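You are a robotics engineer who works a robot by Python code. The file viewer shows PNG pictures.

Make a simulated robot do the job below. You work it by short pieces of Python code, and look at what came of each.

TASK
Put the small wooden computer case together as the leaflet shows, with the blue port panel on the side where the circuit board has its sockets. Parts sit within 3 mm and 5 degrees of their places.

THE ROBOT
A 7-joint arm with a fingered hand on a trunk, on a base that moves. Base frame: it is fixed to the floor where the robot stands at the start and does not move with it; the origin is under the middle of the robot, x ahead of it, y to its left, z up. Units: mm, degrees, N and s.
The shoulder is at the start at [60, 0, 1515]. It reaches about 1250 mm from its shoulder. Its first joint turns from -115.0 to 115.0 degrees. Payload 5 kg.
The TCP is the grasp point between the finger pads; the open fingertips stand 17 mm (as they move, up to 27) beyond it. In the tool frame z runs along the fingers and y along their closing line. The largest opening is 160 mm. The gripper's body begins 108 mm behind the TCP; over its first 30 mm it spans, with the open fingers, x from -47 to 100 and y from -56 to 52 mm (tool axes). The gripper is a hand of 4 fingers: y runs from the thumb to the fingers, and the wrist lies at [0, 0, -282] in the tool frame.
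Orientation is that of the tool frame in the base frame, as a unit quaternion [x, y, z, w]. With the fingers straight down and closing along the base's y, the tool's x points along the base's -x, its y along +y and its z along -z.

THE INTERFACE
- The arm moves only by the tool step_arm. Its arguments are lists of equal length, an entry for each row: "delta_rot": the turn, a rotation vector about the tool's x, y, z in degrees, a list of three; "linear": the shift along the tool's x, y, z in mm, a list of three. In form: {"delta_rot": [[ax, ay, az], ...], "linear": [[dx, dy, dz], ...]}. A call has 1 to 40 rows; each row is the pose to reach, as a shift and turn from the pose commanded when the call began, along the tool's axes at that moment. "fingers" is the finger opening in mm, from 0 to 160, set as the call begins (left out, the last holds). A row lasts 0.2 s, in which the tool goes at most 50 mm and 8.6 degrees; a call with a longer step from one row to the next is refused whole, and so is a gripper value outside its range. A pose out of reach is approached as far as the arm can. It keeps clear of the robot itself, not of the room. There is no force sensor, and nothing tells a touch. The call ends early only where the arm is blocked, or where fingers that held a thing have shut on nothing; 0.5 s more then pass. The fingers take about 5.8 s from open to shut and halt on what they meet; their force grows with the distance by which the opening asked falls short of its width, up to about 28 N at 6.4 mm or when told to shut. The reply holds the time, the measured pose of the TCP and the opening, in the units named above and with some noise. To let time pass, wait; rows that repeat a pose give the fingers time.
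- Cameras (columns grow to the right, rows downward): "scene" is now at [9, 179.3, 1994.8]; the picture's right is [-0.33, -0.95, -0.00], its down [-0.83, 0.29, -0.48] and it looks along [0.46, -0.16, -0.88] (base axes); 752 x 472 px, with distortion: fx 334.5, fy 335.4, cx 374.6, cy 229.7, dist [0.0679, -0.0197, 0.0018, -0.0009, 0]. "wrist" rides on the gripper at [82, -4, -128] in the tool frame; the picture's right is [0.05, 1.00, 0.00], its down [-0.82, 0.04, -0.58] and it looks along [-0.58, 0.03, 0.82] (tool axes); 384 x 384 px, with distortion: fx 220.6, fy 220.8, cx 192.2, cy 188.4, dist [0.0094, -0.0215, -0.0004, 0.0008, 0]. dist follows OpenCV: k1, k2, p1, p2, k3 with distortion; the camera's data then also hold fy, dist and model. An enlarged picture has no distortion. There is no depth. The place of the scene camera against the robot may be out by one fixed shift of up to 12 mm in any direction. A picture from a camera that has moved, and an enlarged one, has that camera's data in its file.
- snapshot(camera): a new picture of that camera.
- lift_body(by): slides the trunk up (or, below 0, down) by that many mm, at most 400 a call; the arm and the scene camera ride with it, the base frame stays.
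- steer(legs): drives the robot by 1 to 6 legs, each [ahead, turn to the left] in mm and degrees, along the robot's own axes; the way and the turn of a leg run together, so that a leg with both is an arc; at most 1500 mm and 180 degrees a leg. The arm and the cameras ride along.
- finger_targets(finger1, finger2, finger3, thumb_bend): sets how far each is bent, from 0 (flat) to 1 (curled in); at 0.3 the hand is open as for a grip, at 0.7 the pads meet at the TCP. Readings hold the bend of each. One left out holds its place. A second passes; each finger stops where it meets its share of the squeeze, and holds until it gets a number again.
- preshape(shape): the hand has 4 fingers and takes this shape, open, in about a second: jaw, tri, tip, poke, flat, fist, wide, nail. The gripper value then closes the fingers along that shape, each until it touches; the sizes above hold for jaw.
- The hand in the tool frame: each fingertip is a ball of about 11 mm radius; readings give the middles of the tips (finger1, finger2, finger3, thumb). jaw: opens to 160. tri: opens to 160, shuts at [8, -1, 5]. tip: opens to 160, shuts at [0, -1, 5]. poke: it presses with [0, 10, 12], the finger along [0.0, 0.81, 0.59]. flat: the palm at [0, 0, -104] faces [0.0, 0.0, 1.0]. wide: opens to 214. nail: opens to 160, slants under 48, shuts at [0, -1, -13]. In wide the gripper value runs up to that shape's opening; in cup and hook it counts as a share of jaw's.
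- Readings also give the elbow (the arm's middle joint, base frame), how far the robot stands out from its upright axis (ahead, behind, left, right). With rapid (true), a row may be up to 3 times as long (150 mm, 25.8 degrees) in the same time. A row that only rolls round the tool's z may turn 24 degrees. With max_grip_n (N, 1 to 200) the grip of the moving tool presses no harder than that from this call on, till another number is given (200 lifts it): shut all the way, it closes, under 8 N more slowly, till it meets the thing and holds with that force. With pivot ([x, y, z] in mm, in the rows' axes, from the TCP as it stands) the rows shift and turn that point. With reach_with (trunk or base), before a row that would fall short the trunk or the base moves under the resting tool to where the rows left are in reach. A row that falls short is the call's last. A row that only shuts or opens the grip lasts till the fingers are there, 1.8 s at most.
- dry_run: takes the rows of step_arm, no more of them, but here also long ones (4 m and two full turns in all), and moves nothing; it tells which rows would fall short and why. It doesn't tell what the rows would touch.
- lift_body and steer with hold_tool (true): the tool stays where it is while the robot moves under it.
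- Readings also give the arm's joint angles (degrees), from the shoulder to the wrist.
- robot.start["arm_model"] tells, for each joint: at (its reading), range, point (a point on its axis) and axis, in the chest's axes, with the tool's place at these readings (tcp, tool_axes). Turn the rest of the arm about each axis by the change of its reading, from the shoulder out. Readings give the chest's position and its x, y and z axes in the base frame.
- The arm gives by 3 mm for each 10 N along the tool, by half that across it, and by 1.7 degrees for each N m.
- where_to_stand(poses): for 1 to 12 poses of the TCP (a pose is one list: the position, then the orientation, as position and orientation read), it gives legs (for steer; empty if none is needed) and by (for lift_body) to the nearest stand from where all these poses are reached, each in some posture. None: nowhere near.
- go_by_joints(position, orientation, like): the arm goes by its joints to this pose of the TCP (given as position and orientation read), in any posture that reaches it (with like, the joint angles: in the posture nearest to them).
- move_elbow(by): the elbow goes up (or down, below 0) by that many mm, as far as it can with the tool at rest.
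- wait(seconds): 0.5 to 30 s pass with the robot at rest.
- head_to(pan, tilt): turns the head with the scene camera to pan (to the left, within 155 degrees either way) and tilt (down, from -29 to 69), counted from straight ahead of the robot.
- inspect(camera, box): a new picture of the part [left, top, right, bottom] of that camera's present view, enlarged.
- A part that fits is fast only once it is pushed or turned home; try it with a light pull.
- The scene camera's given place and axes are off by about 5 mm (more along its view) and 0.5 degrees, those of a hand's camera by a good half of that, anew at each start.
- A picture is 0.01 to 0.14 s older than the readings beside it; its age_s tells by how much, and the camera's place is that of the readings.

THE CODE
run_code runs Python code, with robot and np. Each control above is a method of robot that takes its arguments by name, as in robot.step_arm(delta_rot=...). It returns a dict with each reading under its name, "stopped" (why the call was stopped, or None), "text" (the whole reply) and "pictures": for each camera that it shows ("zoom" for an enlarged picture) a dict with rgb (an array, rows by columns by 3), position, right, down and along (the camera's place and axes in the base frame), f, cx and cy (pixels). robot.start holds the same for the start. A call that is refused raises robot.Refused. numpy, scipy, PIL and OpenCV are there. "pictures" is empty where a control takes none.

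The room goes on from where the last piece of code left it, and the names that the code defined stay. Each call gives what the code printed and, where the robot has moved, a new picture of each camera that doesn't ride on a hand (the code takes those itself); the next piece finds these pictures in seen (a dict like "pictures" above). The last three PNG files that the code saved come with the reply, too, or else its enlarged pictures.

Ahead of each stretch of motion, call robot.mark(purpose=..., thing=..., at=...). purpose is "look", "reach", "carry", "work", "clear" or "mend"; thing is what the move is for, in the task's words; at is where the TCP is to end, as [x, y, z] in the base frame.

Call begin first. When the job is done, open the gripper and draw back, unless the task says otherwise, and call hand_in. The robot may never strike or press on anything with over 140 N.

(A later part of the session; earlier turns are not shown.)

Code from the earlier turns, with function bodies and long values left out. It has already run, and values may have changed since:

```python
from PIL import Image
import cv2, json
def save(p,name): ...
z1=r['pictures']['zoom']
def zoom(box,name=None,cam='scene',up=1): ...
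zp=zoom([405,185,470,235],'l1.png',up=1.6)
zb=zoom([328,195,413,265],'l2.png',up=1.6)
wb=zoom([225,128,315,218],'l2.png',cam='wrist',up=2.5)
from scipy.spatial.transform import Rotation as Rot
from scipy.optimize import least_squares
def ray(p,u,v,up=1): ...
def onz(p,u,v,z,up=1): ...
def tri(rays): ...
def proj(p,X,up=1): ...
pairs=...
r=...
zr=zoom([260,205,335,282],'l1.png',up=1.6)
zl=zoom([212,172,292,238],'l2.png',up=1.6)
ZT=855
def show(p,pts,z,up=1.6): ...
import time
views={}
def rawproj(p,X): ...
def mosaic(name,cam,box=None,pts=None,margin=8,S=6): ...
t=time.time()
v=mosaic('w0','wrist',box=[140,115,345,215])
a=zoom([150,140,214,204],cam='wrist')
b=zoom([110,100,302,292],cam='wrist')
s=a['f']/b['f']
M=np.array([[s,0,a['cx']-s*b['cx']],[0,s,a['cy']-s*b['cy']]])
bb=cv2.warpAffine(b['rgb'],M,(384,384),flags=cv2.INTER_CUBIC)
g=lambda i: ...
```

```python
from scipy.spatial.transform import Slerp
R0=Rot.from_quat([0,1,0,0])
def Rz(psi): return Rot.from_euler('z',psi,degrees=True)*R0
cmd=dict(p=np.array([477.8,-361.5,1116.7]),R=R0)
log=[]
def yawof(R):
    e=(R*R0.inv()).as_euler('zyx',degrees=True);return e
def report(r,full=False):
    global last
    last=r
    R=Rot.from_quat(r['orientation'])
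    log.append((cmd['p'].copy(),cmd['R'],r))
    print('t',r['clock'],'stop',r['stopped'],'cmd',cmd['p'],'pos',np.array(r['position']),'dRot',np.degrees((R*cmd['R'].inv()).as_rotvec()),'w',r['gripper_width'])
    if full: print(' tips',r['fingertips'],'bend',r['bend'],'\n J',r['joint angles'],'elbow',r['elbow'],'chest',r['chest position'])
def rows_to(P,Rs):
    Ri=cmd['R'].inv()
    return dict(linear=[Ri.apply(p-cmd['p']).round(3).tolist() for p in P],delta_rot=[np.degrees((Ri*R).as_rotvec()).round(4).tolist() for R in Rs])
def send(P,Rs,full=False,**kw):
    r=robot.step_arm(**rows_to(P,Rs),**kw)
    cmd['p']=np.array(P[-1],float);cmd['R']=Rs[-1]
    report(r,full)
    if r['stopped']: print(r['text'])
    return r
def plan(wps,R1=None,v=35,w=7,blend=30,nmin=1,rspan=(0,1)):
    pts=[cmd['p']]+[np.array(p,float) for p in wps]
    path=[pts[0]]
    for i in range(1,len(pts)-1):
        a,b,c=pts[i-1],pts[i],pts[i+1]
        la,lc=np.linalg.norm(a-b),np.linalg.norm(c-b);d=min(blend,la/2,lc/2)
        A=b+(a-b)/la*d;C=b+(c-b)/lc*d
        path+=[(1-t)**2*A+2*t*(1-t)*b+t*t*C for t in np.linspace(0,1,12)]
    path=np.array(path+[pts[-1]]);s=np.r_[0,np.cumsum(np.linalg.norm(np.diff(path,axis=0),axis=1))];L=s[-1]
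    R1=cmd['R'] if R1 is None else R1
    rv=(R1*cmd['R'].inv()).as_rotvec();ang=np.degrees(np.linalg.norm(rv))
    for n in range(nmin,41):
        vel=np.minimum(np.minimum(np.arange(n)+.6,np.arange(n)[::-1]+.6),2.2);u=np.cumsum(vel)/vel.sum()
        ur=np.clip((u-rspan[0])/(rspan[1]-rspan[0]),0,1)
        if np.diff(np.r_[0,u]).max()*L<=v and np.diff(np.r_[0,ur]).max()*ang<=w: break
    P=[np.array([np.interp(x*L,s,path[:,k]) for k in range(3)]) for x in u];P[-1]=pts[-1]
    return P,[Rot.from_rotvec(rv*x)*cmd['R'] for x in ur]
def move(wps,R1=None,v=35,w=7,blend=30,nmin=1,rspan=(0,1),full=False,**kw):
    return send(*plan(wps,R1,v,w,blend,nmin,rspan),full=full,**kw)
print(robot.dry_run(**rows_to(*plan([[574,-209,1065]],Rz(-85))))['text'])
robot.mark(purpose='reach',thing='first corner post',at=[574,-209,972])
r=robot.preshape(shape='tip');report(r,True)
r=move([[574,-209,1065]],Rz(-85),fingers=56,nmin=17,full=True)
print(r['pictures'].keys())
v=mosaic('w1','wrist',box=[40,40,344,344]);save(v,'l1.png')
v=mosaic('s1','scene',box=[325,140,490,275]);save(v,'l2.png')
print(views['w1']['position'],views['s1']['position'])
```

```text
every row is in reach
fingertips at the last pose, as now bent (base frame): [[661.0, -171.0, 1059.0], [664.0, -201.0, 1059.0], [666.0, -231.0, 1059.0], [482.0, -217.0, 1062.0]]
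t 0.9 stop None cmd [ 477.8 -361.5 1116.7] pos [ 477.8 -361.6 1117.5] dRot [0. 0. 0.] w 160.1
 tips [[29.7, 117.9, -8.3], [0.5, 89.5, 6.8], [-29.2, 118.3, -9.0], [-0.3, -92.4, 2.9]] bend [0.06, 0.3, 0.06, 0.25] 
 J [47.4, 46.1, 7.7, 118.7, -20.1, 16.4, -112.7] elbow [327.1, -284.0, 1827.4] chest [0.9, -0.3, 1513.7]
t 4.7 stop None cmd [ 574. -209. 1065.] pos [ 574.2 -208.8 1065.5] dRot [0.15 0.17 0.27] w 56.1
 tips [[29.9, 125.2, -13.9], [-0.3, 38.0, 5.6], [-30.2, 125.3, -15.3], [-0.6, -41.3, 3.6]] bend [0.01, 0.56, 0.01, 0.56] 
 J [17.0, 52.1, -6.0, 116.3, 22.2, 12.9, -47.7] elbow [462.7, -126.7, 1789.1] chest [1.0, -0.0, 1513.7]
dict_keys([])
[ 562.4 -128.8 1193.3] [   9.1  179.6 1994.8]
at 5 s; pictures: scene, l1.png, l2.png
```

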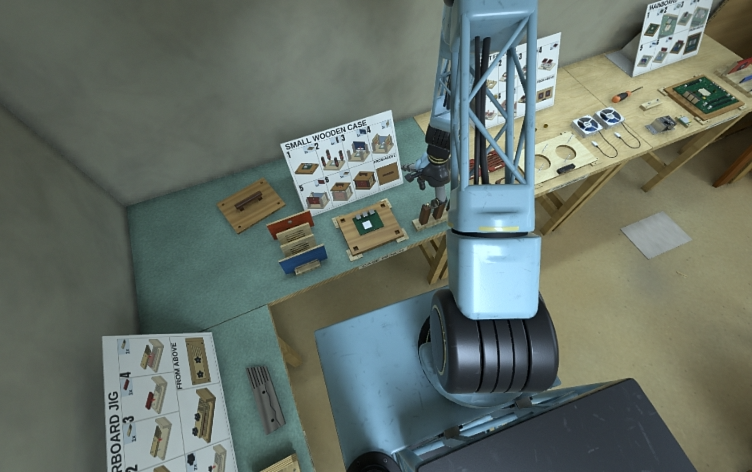

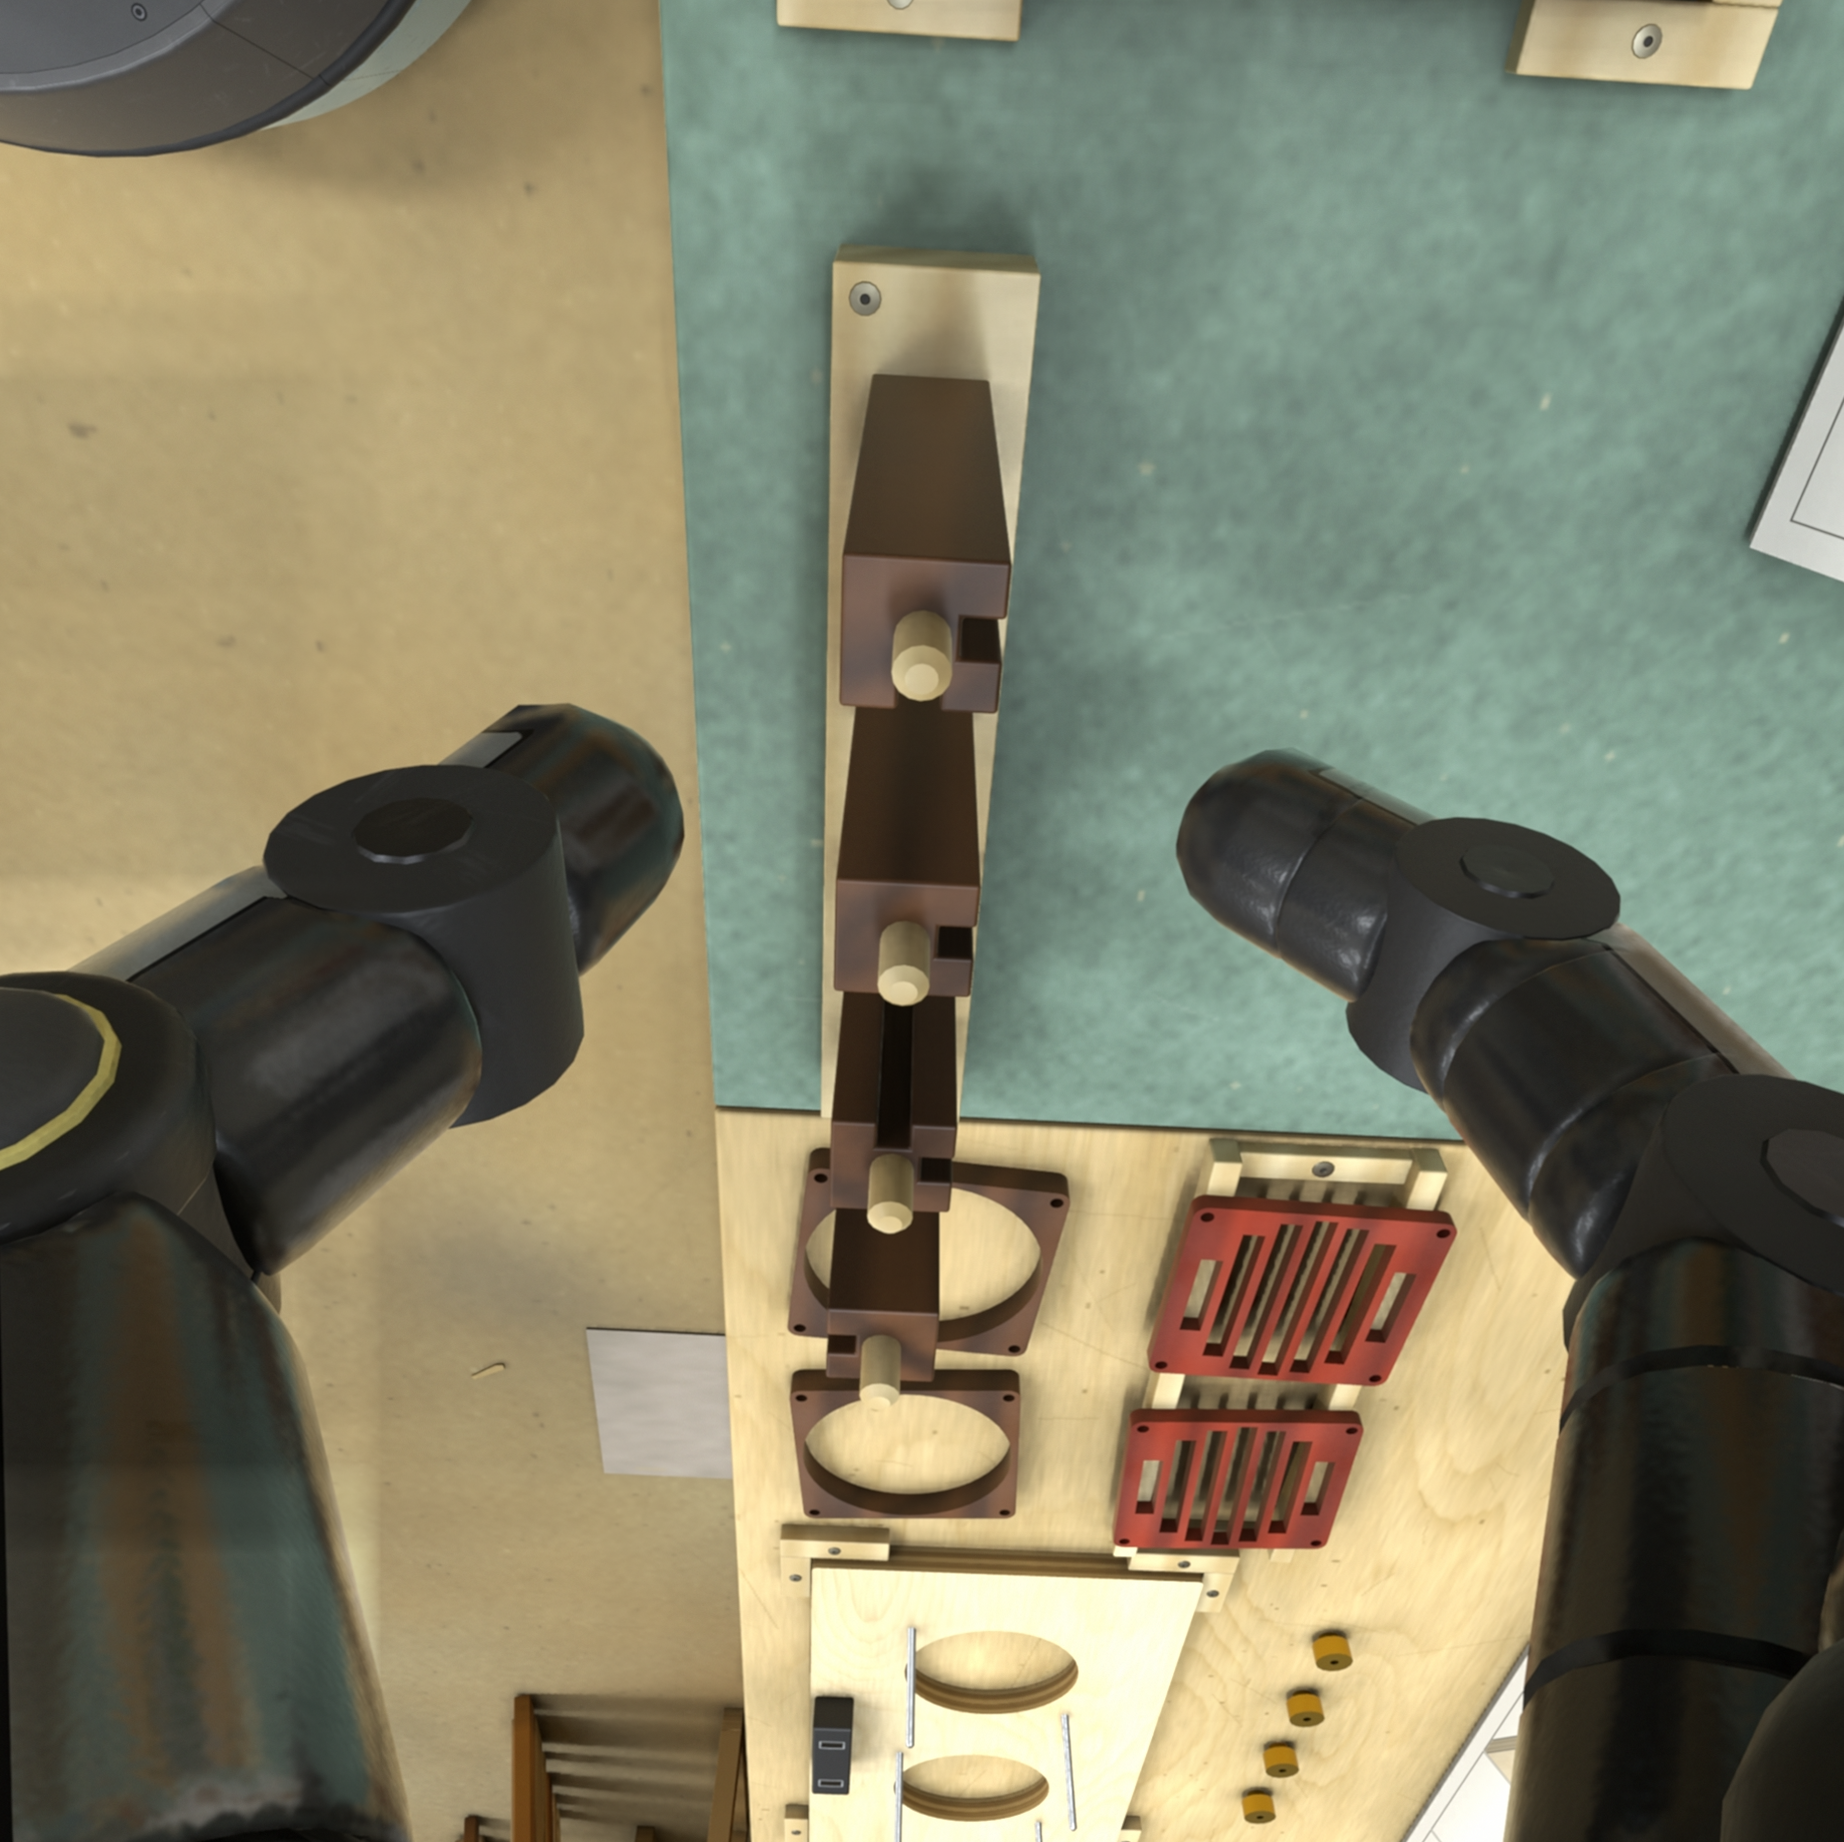

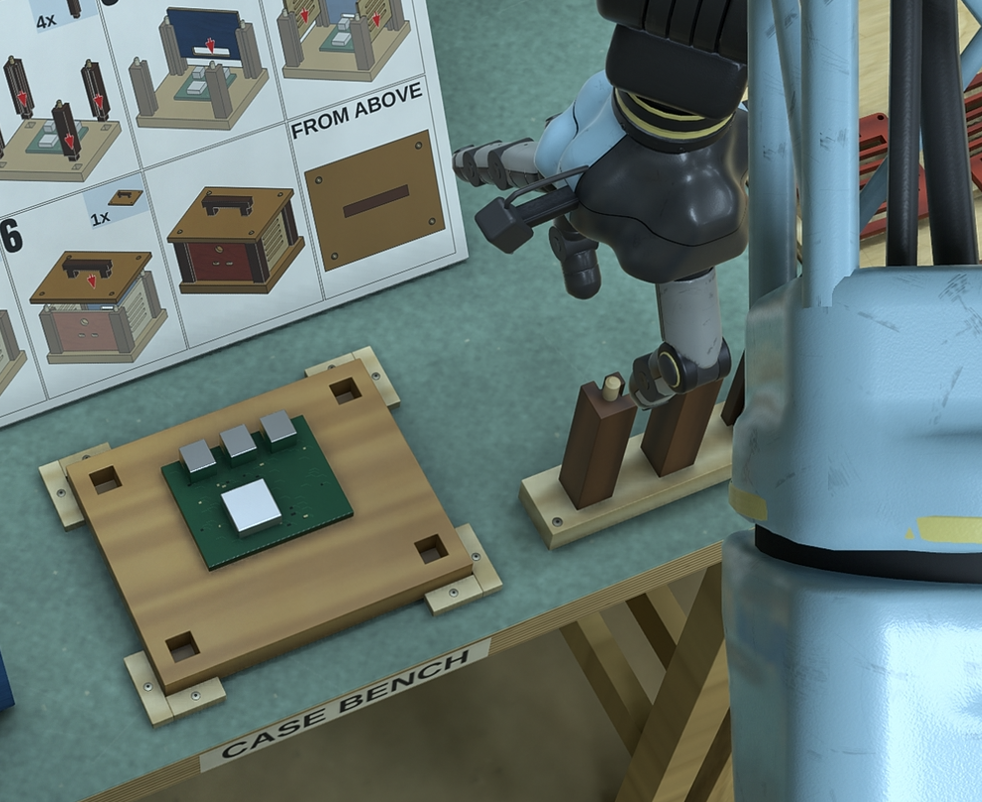

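```python
from scipy import ndimage as ndi
PV={};PR={}   # values, priors
def par(n,v,s):
    PV[n]=np.array(v,float);PR[n]=(np.array(v,float),np.broadcast_to(np.array(s,float),np.shape(v)).copy())
def rotm(v): return cv2.Rodrigues(np.radians(np.array(v,float)))[0]
def pose(q):  # x,y,z,tiltx,tilty,yaw
    return q[:3],rotm([q[3],q[4],0])@rotm([0,0,q[5]])
def loop(pts,z): 
    P=np.c_[np.array(pts,float),np.full(len(pts),z)];return np.stack([P,np.roll(P,-1,0)],1)
def vert(pts,z0,z1):
    P=np.array(pts,float);return np.stack([np.c_[P,np.full(len(P),z0)],np.c_[P,np.full(len(P),z1)]],1)
def rect(a,b,cx=0,cy=0): return [(cx-a,cy-b),(cx+a,cy-b),(cx+a,cy+b),(cx-a,cy+b)]
def circ(r,cx=0,cy=0,n=12): 
    t=np.arange(n)*2*np.pi/n;r=r*2/(1+np.cos(np.pi/n));return np.c_[cx+r*np.cos(t),cy+r*np.sin(t)]
def m_post(V,c):   # grooves on +x and -y
    a,H,g,d,r,hd,t,L=V['d_post']
    o=[(-a,-a),(-g,-a),(-g,-a+d),(g,-a+d),(g,-a),(a,-a),(a,-g),(a-d,-g),(a-d,g),(a,g),(a,a),(-a,a)]
    n=np.array([-c[1],c[0]]);n=n/np.linalg.norm(n)
    bot=loop(o,0)[[0,4,5,9,10,11]]
    E=np.concatenate([loop(o,H),bot,vert([o[i] for i in(0,1,4,5,6,9,10,11)],0,H),vert([n*r,-n*r],H,H+hd)])
    B=[(-a,-g,-a,a,0,H),(-a,a,g,a,0,H),(-a,a-d,-a+d,a,0,H),(g,a,-a,-g,0,H),(-r*.7,r*.7,-r*.7,r*.7,H,H+hd+2),(-r*.95,r*.95,-r*.35,r*.35,H,H+hd+1),(-r*.35,r*.35,-r*.95,r*.95,H,H+hd+1)]
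    return E,B
def m_rack(V,c):
    a,b,h=V['d_rack'];o=rect(a,b)
    return np.concatenate([loop(o,0),vert(o,-h,0),loop(o,-h)]),[(-a,a,-b,b,-h,0)]
def m_base(V,c):
    a,b,h,hx,hy,s=V['d_base'];o=rect(a,b)
    return np.concatenate([loop(o,0)]+[loop(rect(s,s,i*hx,j*hy),0) for i in(-1,1) for j in(-1,1)]),[(-a,a,-b,b,-h,0),(38,62,-38,38,0,20)]
par('d_post',[13,112,3.6,7,4.5,14,8,16],[1,3,1,1,1,.01,.01,.01]);par('d_rack',[22,126,22],3);par('d_base',[85,105,22,65,85,8.3],[3,3,.01,3,3,1])
par('cam_wrist',np.zeros(6),[2.5,2.5,3.5,.3,.3,.3]);par('cam_scene',np.zeros(6),[9,9,11,.5,.5,.5])
OBJ={}  # name -> (model,dims key)
def obj(n,model,dk,q,s): OBJ[n]=(model,dk);par(n,q,s)
def campose(vn,V):
    v=views[vn];A=np.c_[v['right'],v['down'],v['along']]
    if 'A' not in v:
        U,_,Vt=np.linalg.svd(A);v['A']=U@Vt
    A=v['A'];c=V['cam_'+v['cam']];e=V['v_'+vn]
    return v['position']+A@c[:3]+e[:3],rotm(e[3:])@A@rotm(c[3:])
def pj(vn,X,V=None,cp=None):
    v=views[vn];o,A=cp or campose(vn,V or PV);C=(np.atleast_2d(X)-o)@A
    return np.c_[v['f']*C[:,0]/C[:,2]+v['cx'],v['f']*C[:,1]/C[:,2]+v['cy']],C[:,2]
def vray(vn,u,w):
    v=views[vn];o,A=campose(vn,PV);d=A@np.array([(u-v['cx'])/v['f'],(w-v['cy'])/v['f'],1]);return o,d/np.linalg.norm(d)
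def vonz(vn,u,w,z):
    o,d=vray(vn,u,w);return o+d*(z-o[2])/d[2]
def wedges(on,V,o):
    t,R=pose(V[on]);E,B=OBJ[on][0](V,R.T@(o-t));return E@R.T+t,B,t,R
def setview(vn,objs,masks=(),s=None,occl=()):
    v=views[vn];v['objs']=list(objs);v['occl']=list(occl)
    par('v_'+vn,np.zeros(6),s or ([.3,.3,.3,.04,.04,.04] if v['cam']=='wrist' else [.3,.3,.3,.02,.02,.02]))
    m=v['valid'].astype(np.uint8)
    for pg in masks: cv2.fillPoly(m,[np.array(pg,np.int32)],0)
    v['mask']=cv2.erode(m,np.ones((7,7),np.uint8),borderValue=0)>0
    v['g']=cv2.GaussianBlur(np.sqrt(v['rgb'].astype(np.float32)+10)*20,(0,0),0.8) if False else cv2.GaussianBlur(v['rgb'].astype(np.float32),(0,0),0.8)
    v['meas']={}
def visible(vn,X,o):
    ok=np.ones(len(X),bool)
    for on in views[vn]['objs']+views[vn]['occl']:
        _,B,t,R=wedges(on,PV,o);x=(X-t)@R;d=(o-t)@R-x;d[np.abs(d)<1e-9]=1e-9
        for b in B:
            lo=np.array(b[0::2])+.05;hi=np.array(b[1::2])-.05
            t1=(lo-x)/d;t2=(hi-x)/d;tn=np.minimum(t1,t2).max(1);tf=np.maximum(t1,t2).min(1)
            ok&=~((tn<tf)&(tf>0)&(tn<1))
    return ok
def samples(vn,on,step=6):
    v=views[vn];cp=campose(vn,PV);E=wedges(on,PV,cp[0])[0]
    a,za=pj(vn,E[:,0],cp=cp);b,zb_=pj(vn,E[:,1],cp=cp);L=np.linalg.norm(b-a,axis=1);I=[];T=[]
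    for i,l in enumerate(L):
        if l<3 or za[i]<10 or zb_[i]<10: continue
        n=int(np.clip(l/step,1,40));m=min(3/l,.3);tt=m+(1-2*m)*(np.arange(n)+.5)/n;I+=[i]*n;T+=list(tt)
    I=np.array(I,int);T=np.array(T)
    if len(I)==0: return I,T,np.zeros((0,2)),np.zeros((0,2))
    X=E[I,0]*(1-T[:,None])+E[I,1]*T[:,None];u,_=pj(vn,X,cp=cp);d=(b-a)[I]/L[I,None];n=np.c_[-d[:,1],d[:,0]]
    h,w=v['mask'].shape;ok=(u[:,0]>2)&(u[:,0]<w-3)&(u[:,1]>2)&(u[:,1]<h-3)
    ok[ok]=v['mask'][u[ok,1].astype(int),u[ok,0].astype(int)];ok&=visible(vn,X,cp[0])
    return I[ok],T[ok],u[ok],n[ok]
def assoc(vn,r,only=None,thr=2.0):
    v=views[vn]
    for on in v['objs']:
        if only and on not in only: continue
        I,T,u,n=samples(vn,on)
        if len(I)==0: v['meas'].pop(on,None);continue
        s=np.arange(-r-1,r+1.01,.25);tg=np.c_[n[:,1],-n[:,0]];prof=0
        for k in(-2,-1,0,1,2):
            q=(u[:,None]+s[None,:,None]*n[:,None]+k*tg[:,None]).astype(np.float32)
            prof=prof+cv2.remap(v['g'],q[...,0],q[...,1],cv2.INTER_CUBIC,borderMode=cv2.BORDER_REPLICATE)/5
        G=np.linalg.norm(ndi.gaussian_filter1d(prof,2,axis=1,order=1),axis=2)*4
        pk=(G[:,1:-1]>=G[:,:-2])&(G[:,1:-1]>G[:,2:])&(np.abs(s[1:-1])<=r)
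        sc=np.where(pk,np.sqrt(G[:,1:-1])*np.exp(-.5*(s[1:-1]/r)**2),0);j=sc.argmax(1)+1;k=np.arange(len(I))
        g0,g1,g2=G[k,j-1],G[k,j],G[k,j+1];ok=(sc.max(1)>0)&(g1>thr)
        off=s[j]+.25*.5*(g0-g2)/np.minimum(g0-2*g1+g2,-1e-6)
        cnt=np.bincount(I[ok],minlength=I.max()+1)[I];wt=np.minimum(g1/8,1)/np.sqrt(np.maximum(cnt/5,1))
        v['meas'][on]=(I[ok],T[ok],(u+off[:,None]*n)[ok],n[ok],wt[ok])
def vres(vn,V,raw=False):
    cp=campose(vn,V);out=[]
    for on,(I,T,u,n,w) in views[vn]['meas'].items():
        E=wedges(on,V,cp[0])[0];X=E[I,0]*(1-T[:,None])+E[I,1]*T[:,None]
        e=((pj(vn,X,cp=cp)[0]-u)*n).sum(1)
        out.append(e if raw else w*np.sign(e)*np.sqrt(np.log1p((e/CS[0])**2))*CS[0]/.6)
    for (on,xl,u,sg) in views[vn].get('pts',[]):
        if raw: continue
        t,R=pose(V[on]);out.append((pj(vn,R@(xl(V) if callable(xl) else np.array(xl,float))+t,cp=cp)[0][0]-u)/sg)
    return np.concatenate(out) if out else np.zeros(0)
CS=[1.0]
def solve(vns,free,extra=None,its=6):
    sz=[len(PV[k]) for k in free];ix=np.r_[0,np.cumsum(sz)]
    def deps(vn):
        v=views[vn];return {'v_'+vn,'cam_'+v['cam'],*v['objs'],*[OBJ[o][1] for o in v['objs']],*[p[0] for p in v.get('pts',[])]}
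    for it in range(its):
        Hs=np.zeros((ix[-1],ix[-1]));g=np.zeros(ix[-1])
        blocks=[((lambda V,vn=vn:vres(vn,V)),deps(vn)) for vn in vns]+([(extra,set(free))] if extra else [])
        for fn,dp in blocks:
            r0=np.asarray(fn(PV));J=np.zeros((len(r0),ix[-1]))
            for k,i0 in zip(free,ix):
                if k not in dp: continue
                for j in range(len(PV[k])):
                    V=dict(PV);V[k]=PV[k].copy();V[k][j]+=1e-4;J[:,i0+j]=(np.asarray(fn(V))-r0)/1e-4
            Hs+=J.T@J;g+=J.T@r0
        for k,i0,i1 in zip(free,ix,ix[1:]):
            m,s=PR[k];Hs[range(i0,i1),range(i0,i1)]+=1/s**2;g[i0:i1]+=(PV[k]-m)/s**2
        dx=-np.linalg.solve(Hs,g)*.6
        for k,i0,i1 in zip(free,ix,ix[1:]): PV[k]=PV[k]+dx[i0:i1]
    sd=np.sqrt(np.diag(np.linalg.inv(Hs)))
    return {k:sd[i0:i1] for k,i0,i1 in zip(free,ix,ix[1:])}
def fit(vns,free,rs=(10,6,3,2),extra=None,re=None,quiet=False):
    for r in rs:
        CS[0]=max(r/2.5,.7)
        for vn in (re if re is not None else vns): assoc(vn,r)
        sd=solve(vns,free,extra)
    if not quiet:
        for k in free: print(k,PV[k],'+-',sd[k])
    print({vn:(len(e),round(float(np.median(np.abs(e))),2)) for vn in vns for e in [vres(vn,PV,True)] if len(e)})
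    return sd
def overlay(vn,name,crop=None,up=1,meas=True):
    v=views[vn];im=cv2.resize(v['rgb'],None,fx=up,fy=up,interpolation=cv2.INTER_CUBIC)
    def dot(q,c): cv2.circle(im,tuple(np.round(((q+.5)*up-.5)*16).astype(int).tolist()),18,c,-1,cv2.LINE_AA,4)
    for on in v['objs']:
        if meas and on in v['meas']:
            for q in v['meas'][on][2]: dot(q,(255,0,0))
        for q in samples(vn,on)[2]: dot(q,(0,255,0))
    if crop: im=im[int(crop[1]*up):int(crop[3]*up),int(crop[0]*up):int(crop[2]*up)]
    Image.fromarray(im).save(name)
UP=[30,30,30,.01,.01,5]
obj('rack',m_rack,'d_rack',[582,-300,877,0,0,5],UP);obj('base',m_base,'d_base',[622,-8,877,0,0,5],UP)
for i,y in enumerate([0,0,90,-90]): obj(f'P{i+1}',m_post,'d_post',[574+5.4*i,-209-61*i,877,0,0,5+y],[30,30,30,.3,.3,5])
setview('w0',['rack','P1','P2','P3','P4']);setview('w1',['rack','P1','P2','P3','P4'])
setview('s0',['rack','P1','P2','P3','base'],[[(1438,130),(1568,0),(1568,280),(1485,275),(1460,215),(1438,170)]])
setview('s1',['rack','P1','P2','base'],[[(625,340),(740,300),(982,300),(982,800),(725,800),(722,395),(670,400),(630,415)]])
A_=lambda x,y,z:(lambda V:np.array([x*V['d_post'][0],y*V['d_post'][0],z*V['d_post'][1]]))
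K_=lambda x,y:(lambda V:np.array([x*V['d_rack'][0],y*V['d_rack'][1],0]))
H_=lambda x,y:(lambda V:np.array([x*V['d_base'][3],y*V['d_base'][4],0]))
views['w0']['pts']=[('P1',A_(-1,1,1),(1000,422),1),('P1',A_(-1,-1,1),(889,425),1),('P1',A_(-1,1,0),(847,212),1),('P2',A_(-1,1,1),(734,429),1),('P2',A_(-1,-1,0),(554,220),1),('P3',A_(-1,1,1),(358,438),1),('P3',A_(1,1,0),(437,224),1),('P4',A_(1,-1,1),(98,445),1),('P4',A_(-1,-1,0),(234,230),1),('rack',K_(-1,1),(928,178),1),('rack',K_(-1,-1),(70,206),1),('rack',K_(1,-1),(90,333),1)]
views['w1']['pts']=[('P1',A_(-1,1,1),(843,554),1),('P1',A_(1,1,1),(1011,563),1),('P1',A_(-1,1,0),(873,374),1),('P2',A_(-1,1,1),(836,880),1),('P3',A_(1,1,1),(832,1122),1),('P4',A_(-1,-1,1),(828,1307),1),('rack',K_(-1,1),(833,262),1),('rack',K_(1,1),(1040,274),1)]
views['s0']['pts']=[('P1',A_(-1,1,1),(1279,236),1),('P1',A_(-1,1,0),(1253,327),1),('rack',K_(-1,1),(1228,352),1),('base',H_(-1,1),(857,464),1),('base',H_(-1,-1),(1106,367),1),('base',H_(1,-1),(1020,208),1),('base',H_(1,1),(780,297),1)]
VN=['w0','w1','s0','s1'];FREE=['cam_wrist','cam_scene','d_post','d_rack','d_base','rack','base','P1','P2','P3','P4']+['v_'+v for v in VN]
ex0=lambda V:np.array([(V[f'P{i}'][2]-V['rack'][2])/.1 for i in(1,2,3,4)]+[(V['base'][2]-V['rack'][2])/3])
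solve(VN,FREE,ex0,12)
for v in VN: print(vres(v,PV));views[v]['pts']=[]
fit(VN,FREE,(5,3,2,2),ex0)
overlay('w0','l1.png');overlay('w1','l2.png',(700,200,1150,1450));overlay('s0','l3.png',(700,120,1568,560),1.6)
```

```text
[ 1.77 -0.01 -1.03  0.24 -1.15 -0.86 -0.03 -0.12 -0.35 -0.05 -0.23  0.02 -0.33 -0.3   0.17  0.   -0.02 -0.19  0.98  1.28  0.11 -0.49 -0.12  0.82]
[ 0.94  0.27 -0.92  0.21  0.4  -0.5   0.1  -0.29  0.2  -0.6   0.1   0.26 -0.35 -0.41 -0.51  0.67]
[-0.9  -0.29 -0.01  0.74  0.95 -0.48  0.04  0.15 -0.06 -0.15  0.06  0.14 -0.05 -0.15]
[]
cam_wrist [-1.36  0.81  1.51 -0.02 -0.15 -0.11] +- [0.89 1.85 2.47 0.05 0.13 0.19]
cam_scene [-0.49 -9.8   3.21  0.2   0.26 -0.25] +- [3.35 2.55 6.31 0.07 0.12 0.2 ]
d_post [ 12.8  109.34   3.67   6.77   4.56  14.     8.    16.  ] +- [0.07 0.61 0.03 0.05 0.03 0.01 0.01 0.01]
d_rack [ 21.83 124.44  21.43] +- [0.12 0.66 0.22]
d_base [ 84.63 104.4   22.    64.83  84.67   8.4 ] +- [0.52 0.62 0.01 0.39 0.5  0.06]
rack [ 579.96 -304.94  888.33   -0.     -0.      5.02] +- [0.44 0.44 3.28 0.01 0.01 0.23]
base [619.53 -16.49 888.11  -0.    -0.     5.07] +- [2.07 1.87 4.34 0.01 0.01 0.23]
P1 [ 572.24 -215.59  888.52    0.08   -0.14    5.19] +- [0.64 0.78 3.28 0.05 0.05 0.24]
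P2 [ 577.61 -275.19  888.41    0.11   -0.18    5.31] +- [0.49 0.53 3.28 0.05 0.05 0.25]
P3 [ 582.93 -334.78  888.32    0.13   -0.2    95.2 ] +- [0.43 0.39 3.28 0.05 0.07 0.25]
P4 [ 588.16 -394.31  888.3     0.17   -0.18  -84.85] +- [0.52 0.47 3.28 0.05 0.12 0.26]
v_w0 [ 0.04 -0.    0.27 -0.    0.01  0.02] +- [0.3  0.3  0.26 0.04 0.04 0.03]
v_w1 [-0.02  0.03 -0.28 -0.01  0.01 -0.03] +- [0.3  0.3  0.26 0.04 0.04 0.03]
v_s0 [ 0.    0.   -0.01  0.    0.    0.  ] +- [0.27 0.27 0.27 0.02 0.02 0.02]
v_s1 [ 0.01 -0.01  0.01 -0.   -0.    0.  ] +- [0.27 0.27 0.27 0.02 0.02 0.02]
{'w0': (1210, 0.32), 'w1': (767, 0.29), 's0': (561, 0.13), 's1': (415, 0.12)}
at 5 s; pictures: l1.png, l2.png, l3.png
```

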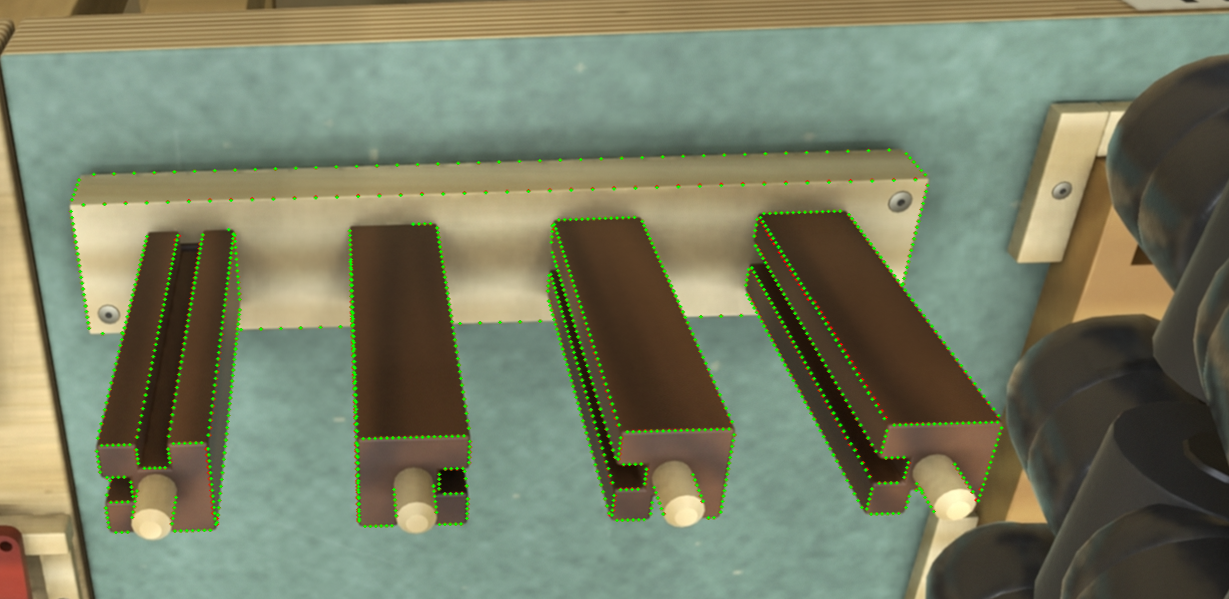

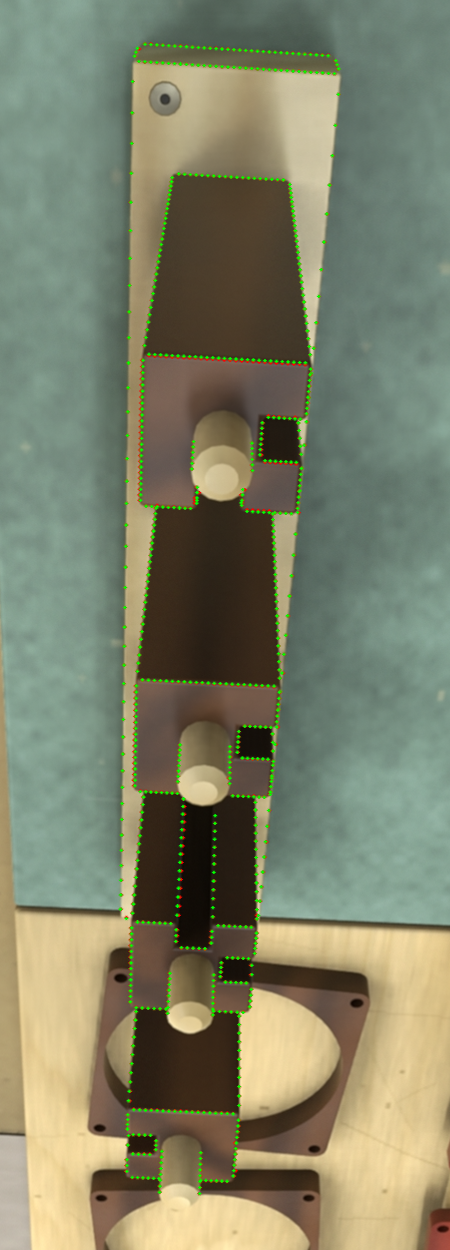

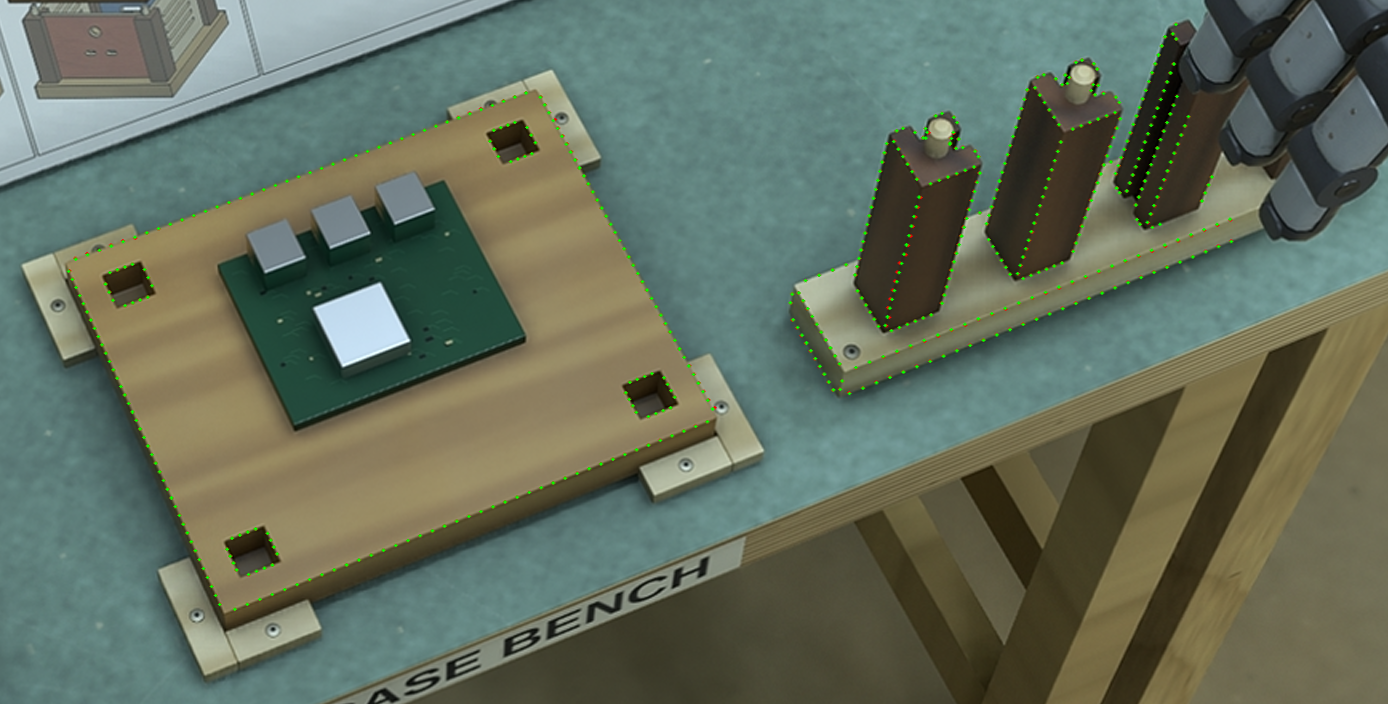

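```python
def assoc(vn,r,only=None,thr=2.0):
    v=views[vn]
    if 'lin' not in v: v['lin']=cv2.GaussianBlur((v['rgb'].astype(np.float32)/255)**2.2,(0,0),0.8)
    for on in v['objs']:
        if only and on not in only: continue
        I,T,u,n=samples(vn,on)
        if len(I)==0: v['meas'].pop(on,None);continue
        s=np.arange(-r-3,r+3.01,.25);tg=np.c_[n[:,1],-n[:,0]];prof=0
        for k in(-2,-1,0,1,2):
            q=(u[:,None]+s[None,:,None]*n[:,None]+k*tg[:,None]).astype(np.float32)
            prof=prof+cv2.remap(v['lin'],q[...,0],q[...,1],cv2.INTER_CUBIC,borderMode=cv2.BORDER_REPLICATE)/5
        G=np.linalg.norm(ndi.gaussian_filter1d(prof,2.5,axis=1,order=1),axis=2)*4
        loc=ndi.gaussian_filter1d(prof.mean(2),10,axis=1).clip(.002);N=G*255/2.2*loc**(1/2.2-1)
        pk=(G[:,1:-1]>=G[:,:-2])&(G[:,1:-1]>G[:,2:])&(np.abs(s[1:-1])<=r)
        sc=np.where(pk,np.sqrt(N[:,1:-1])*np.exp(-.5*(s[1:-1]/r)**2),0);j=sc.argmax(1)+1;k=np.arange(len(I))
        g0,g1,g2=G[k,j-1],G[k,j],G[k,j+1];ok=(sc.max(1)>0)&(N[k,j]>thr)
        off=s[j]+.25*.5*(g0-g2)/np.minimum(g0-2*g1+g2,-1e-12)
        cnt=np.bincount(I[ok],minlength=I.max()+1)[I];wt=np.minimum(N[k,j]/15,1)/np.sqrt(np.maximum(cnt/5,1))
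        v['meas'][on]=(I[ok],T[ok],(u+off[:,None]*n)[ok],n[ok],wt[ok])
def visible(vn,X,o):
    ok=np.ones(len(X),bool)
    for on in views[vn]['objs']+views[vn]['occl']:
        _,B,t,R=wedges(on,PV,o);x=(X-t)@R;d=(o-t)@R-x;d[np.abs(d)<1e-9]=1e-9
        for b in B:
            lo=np.array(b[0::2])+.05;hi=np.array(b[1::2])-.05
            if on in('rack','base'): hi[2]-=1.5
            t1=(lo-x)/d;t2=(hi-x)/d;tn=np.minimum(t1,t2).max(1);tf=np.maximum(t1,t2).min(1)
            ok&=~((tn<tf)&(tf>0)&(tn<1))
    return ok
PR['d_post'][0][1]=110;PR['d_post'][1][1]=.2;PR['d_base'][1][3:5]=.1
fit(VN,FREE,(3,2,2),ex0)
def Rg(psi,w): return Rz(psi)*Rot.from_euler('x',-np.degrees(np.arctan(2/(24+w))),degrees=True)
def onobj(on,x): t,R=pose(PV[on]);return R@np.array(x,float)+t
R=Rg(-85,26);g=onobj('P1',[0,0,88])-R.apply([0,0,5]);print(g)
robot.mark(purpose='reach',thing='first corner post',at=g.tolist())
r=move([g],R,v=22,fingers=38,full=True)
v=mosaic('w2','wrist',box=[130,60,255,260]);save(v,'l1.png')
v=mosaic('s2','scene',box=[345,175,465,245]);Image.fromarray(v['rgb']).resize((1440,840),Image.LANCZOS).save('l2.png')
```

```text
cam_wrist [-1.28 -0.23  0.39 -0.08 -0.16 -0.14] +- [0.89 1.69 2.37 0.05 0.13 0.19]
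cam_scene [-3.56 -7.34 -1.85  0.25  0.32 -0.29] +- [3.16 2.23 3.19 0.06 0.12 0.2 ]
d_post [ 12.91 109.86   3.81   6.94   4.54  14.     8.    16.  ] +- [0.03 0.17 0.02 0.03 0.02 0.01 0.01 0.01]
d_rack [ 21.96 125.04  21.14] +- [0.05 0.21 0.22]
d_base [ 84.86 104.72  22.    65.03  84.99   8.52] +- [0.14 0.14 0.01 0.07 0.08 0.04]
rack [ 579.85 -304.58  887.09   -0.     -0.      5.06] +- [0.42 0.41 2.89 0.01 0.01 0.23]
base [618.64 -14.42 888.16  -0.    -0.     5.1 ] +- [1.7  0.97 3.32 0.01 0.01 0.23]
P1 [ 572.05 -214.76  887.24   -0.02   -0.13    5.14] +- [0.62 0.47 2.89 0.05 0.05 0.24]
P2 [ 577.48 -274.63  887.15    0.07   -0.17    5.23] +- [0.47 0.42 2.89 0.05 0.05 0.25]
P3 [ 582.88 -334.54  887.1     0.13   -0.21   95.33] +- [0.41 0.39 2.89 0.05 0.06 0.25]
P4 [ 588.16 -394.41  887.06    0.17   -0.18  -84.89] +- [0.47 0.38 2.89 0.05 0.06 0.25]
v_w0 [ 0.03 -0.01  0.43  0.01 -0.01  0.03] +- [0.3  0.3  0.24 0.04 0.04 0.03]
v_w1 [-0.01  0.04 -0.43  0.01  0.02 -0.03] +- [0.3  0.3  0.24 0.04 0.04 0.03]
v_s0 [-0.01  0.02  0.01  0.    0.    0.  ] +- [0.27 0.27 0.27 0.02 0.02 0.02]
v_s1 [ 0.02 -0.01 -0.   -0.   -0.    0.  ] +- [0.27 0.27 0.27 0.02 0.02 0.02]
{'w0': (1214, 0.29), 'w1': (736, 0.3), 's0': (568, 0.15), 's1': (416, 0.15)}
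[ 571.65 -214.75  980.23]
t 6.4 stop None cmd [ 571.65 -214.75  980.23] pos [ 572.1 -213.9  980.4] dRot [ 0.15 -0.05 -0.22] w 37.9
 tips [[29.9, 125.2, -13.9], [-0.1, 29.2, 6.7], [-30.2, 125.3, -15.3], [0.6, -31.2, 4.2]] bend [0.01, 0.61, 0.01, 0.6] 
 J [23.2, 61.3, -0.2, 113.2, 21.4, 3.9, -49.5] elbow [480.2, -179.3, 1718.3] chest [0.7, -0.8, 1513.7]
at 6 s; pictures: scene, l1.png, l2.png
```

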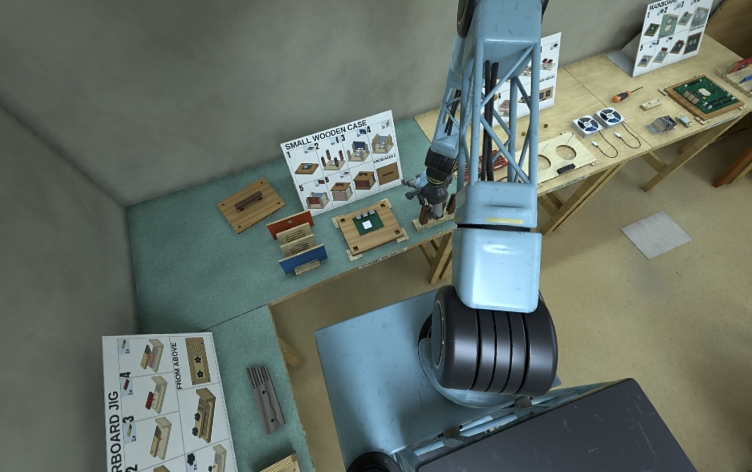

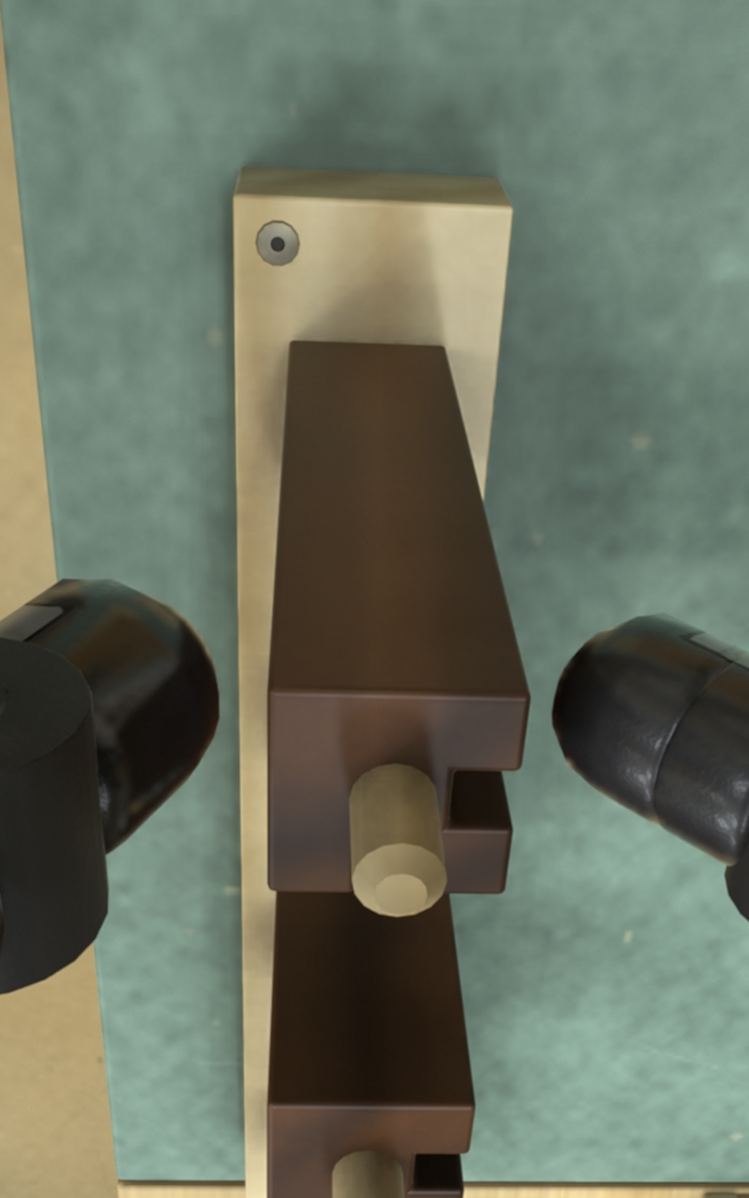

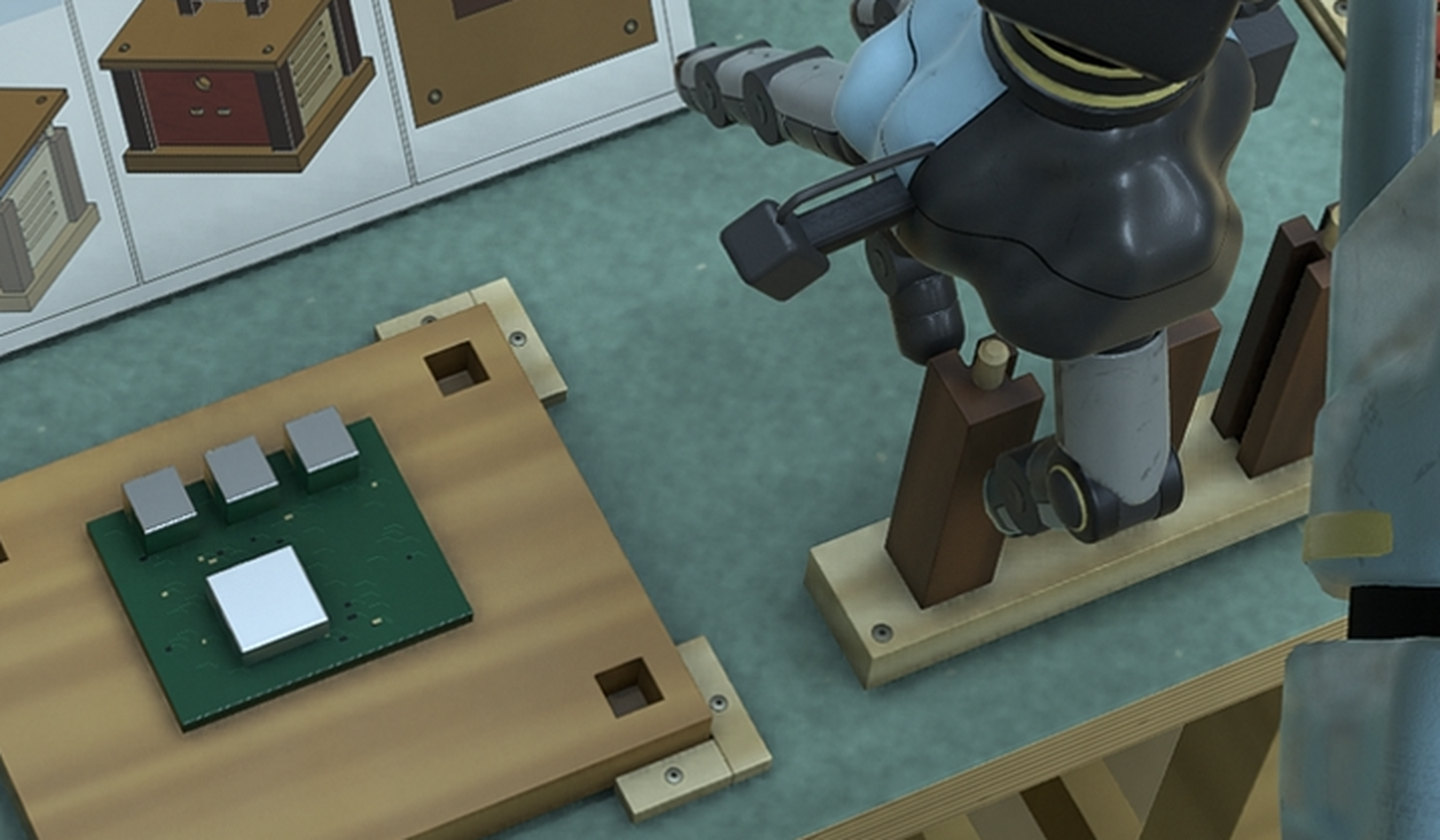

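```python
def camintool(vn,r):
    R=Rot.from_quat(r['orientation']);v=views[vn];print(vn,R.inv().apply(v['position']-r['position']),R.inv().apply(v['along'])*100,R.inv().apply(v['right'])*100)
camintool('w0',robot.start);camintool('w1',log[1][2]);camintool('w2',log[2][2])
setview('w2',['rack','P1','P2'],[[(0,570),(130,570),(225,670),(225,760),(110,1000),(0,1000)],[(545,700),(620,610),(749,610),(749,930),(560,780)]])
VN.append('w2');FREE.append('v_w2')
for v in ('w0','w1','w2'): PR['v_'+v][1][:]=[.5,.5,.5,.06,.06,.06]
fit(VN,FREE,(10,6,3,2,2),ex0,re=['w2'])
# fingertip balls from silhouettes
def ball(vn,pts,r,x0):
    rs=[vray(vn,*p) for p in pts]
    s=least_squares(lambda x:[np.linalg.norm(np.cross(x-o,d))-r for o,d in rs]+list((x-x0)/30),x0);return s.x,s.fun
Rm=Rot.from_quat(last['orientation']);pm=np.array(last['position'])
im=views['w2']['rgb'].copy()
for c,rr in (([0,30,6],11),([0,-32,4],13)):
    u,z=pj('w2',pm+Rm.apply(c));cv2.circle(im,tuple(u[0].astype(int).tolist()),int(rr*views['w2']['f']/z[0]),(255,255,0),1)
for c in ([13,0,88],[-13,0,88],[24,0,88],[-26,0,88]):
    u,z=pj('w2',onobj('P1',c));cv2.circle(im,tuple(u[0].astype(int).tolist()),3,(255,0,0),-1)
Image.fromarray(im[500:950]).resize((1498,900)).save('l1.png')
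print(Rm.inv().apply(onobj('P1',[0,0,88])-pm))
```

```text
w0 [  81.9   -4.3 -126.7] [-57.77   3.04  81.56] [ 5.28 99.86  0.02]
w1 [  81.12   -4.75 -127.55] [-57.59   2.99  81.69] [ 5.22 99.86  0.03]
w2 [  79.45   -3.75 -128.56] [-57.46   2.85  81.79] [ 5.05 99.87  0.06]
cam_wrist [-1.49  0.07 -0.43 -0.09 -0.15 -0.18] +- [0.92 1.66 2.37 0.05 0.13 0.19]
cam_scene [-3.22 -7.57 -2.75  0.27  0.32 -0.29] +- [3.09 2.22 3.2  0.07 0.12 0.2 ]
d_post [ 12.92 109.78   3.81   6.91   4.54  14.     8.    16.  ] +- [0.02 0.17 0.02 0.02 0.02 0.01 0.01 0.01]
d_rack [ 21.92 125.03  21.34] +- [0.04 0.2  0.21]
d_base [ 84.87 104.71  22.    65.04  84.99   8.52] +- [0.14 0.14 0.01 0.07 0.08 0.04]
rack [ 579.81 -304.76  888.52   -0.     -0.      5.05] +- [0.55 0.53 2.85 0.01 0.01 0.23]
base [618.65 -14.72 889.4   -0.    -0.     5.1 ] +- [1.73 1.01 3.3  0.01 0.01 0.23]
P1 [ 571.93 -215.    888.68   -0.04   -0.12    5.1 ] +- [0.71 0.58 2.85 0.04 0.05 0.23]
P2 [ 577.38 -274.81  888.58    0.08   -0.18    5.32] +- [0.58 0.53 2.85 0.05 0.06 0.24]
P3 [ 582.81 -334.72  888.53    0.13   -0.21   95.35] +- [0.54 0.51 2.85 0.05 0.06 0.25]
P4 [ 588.1  -394.58  888.5     0.18   -0.18  -84.88] +- [0.59 0.51 2.85 0.05 0.06 0.25]
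v_w0 [ 0.1  -0.05  0.86  0.03 -0.01  0.01] +- [0.5  0.5  0.34 0.05 0.05 0.04]
v_w1 [ 0.06 -0.33 -0.03  0.01 -0.01 -0.05] +- [0.36 0.36 0.31 0.04 0.04 0.04]
v_s0 [-0.01  0.01  0.    0.    0.    0.  ] +- [0.27 0.27 0.27 0.02 0.02 0.02]
v_s1 [ 0.02 -0.01  0.   -0.   -0.    0.  ] +- [0.27 0.27 0.27 0.02 0.02 0.02]
v_w2 [-0.04  0.49 -0.83 -0.    0.06  0.04] +- [0.36 0.36 0.32 0.04 0.04 0.04]
{'w0': (1214, 0.3), 'w1': (736, 0.27), 's0': (568, 0.15), 's1': (416, 0.15), 'w2': (501, 0.31)}
[-1.02 -0.6   3.69]
at 6 s; pictures: l1.png
```

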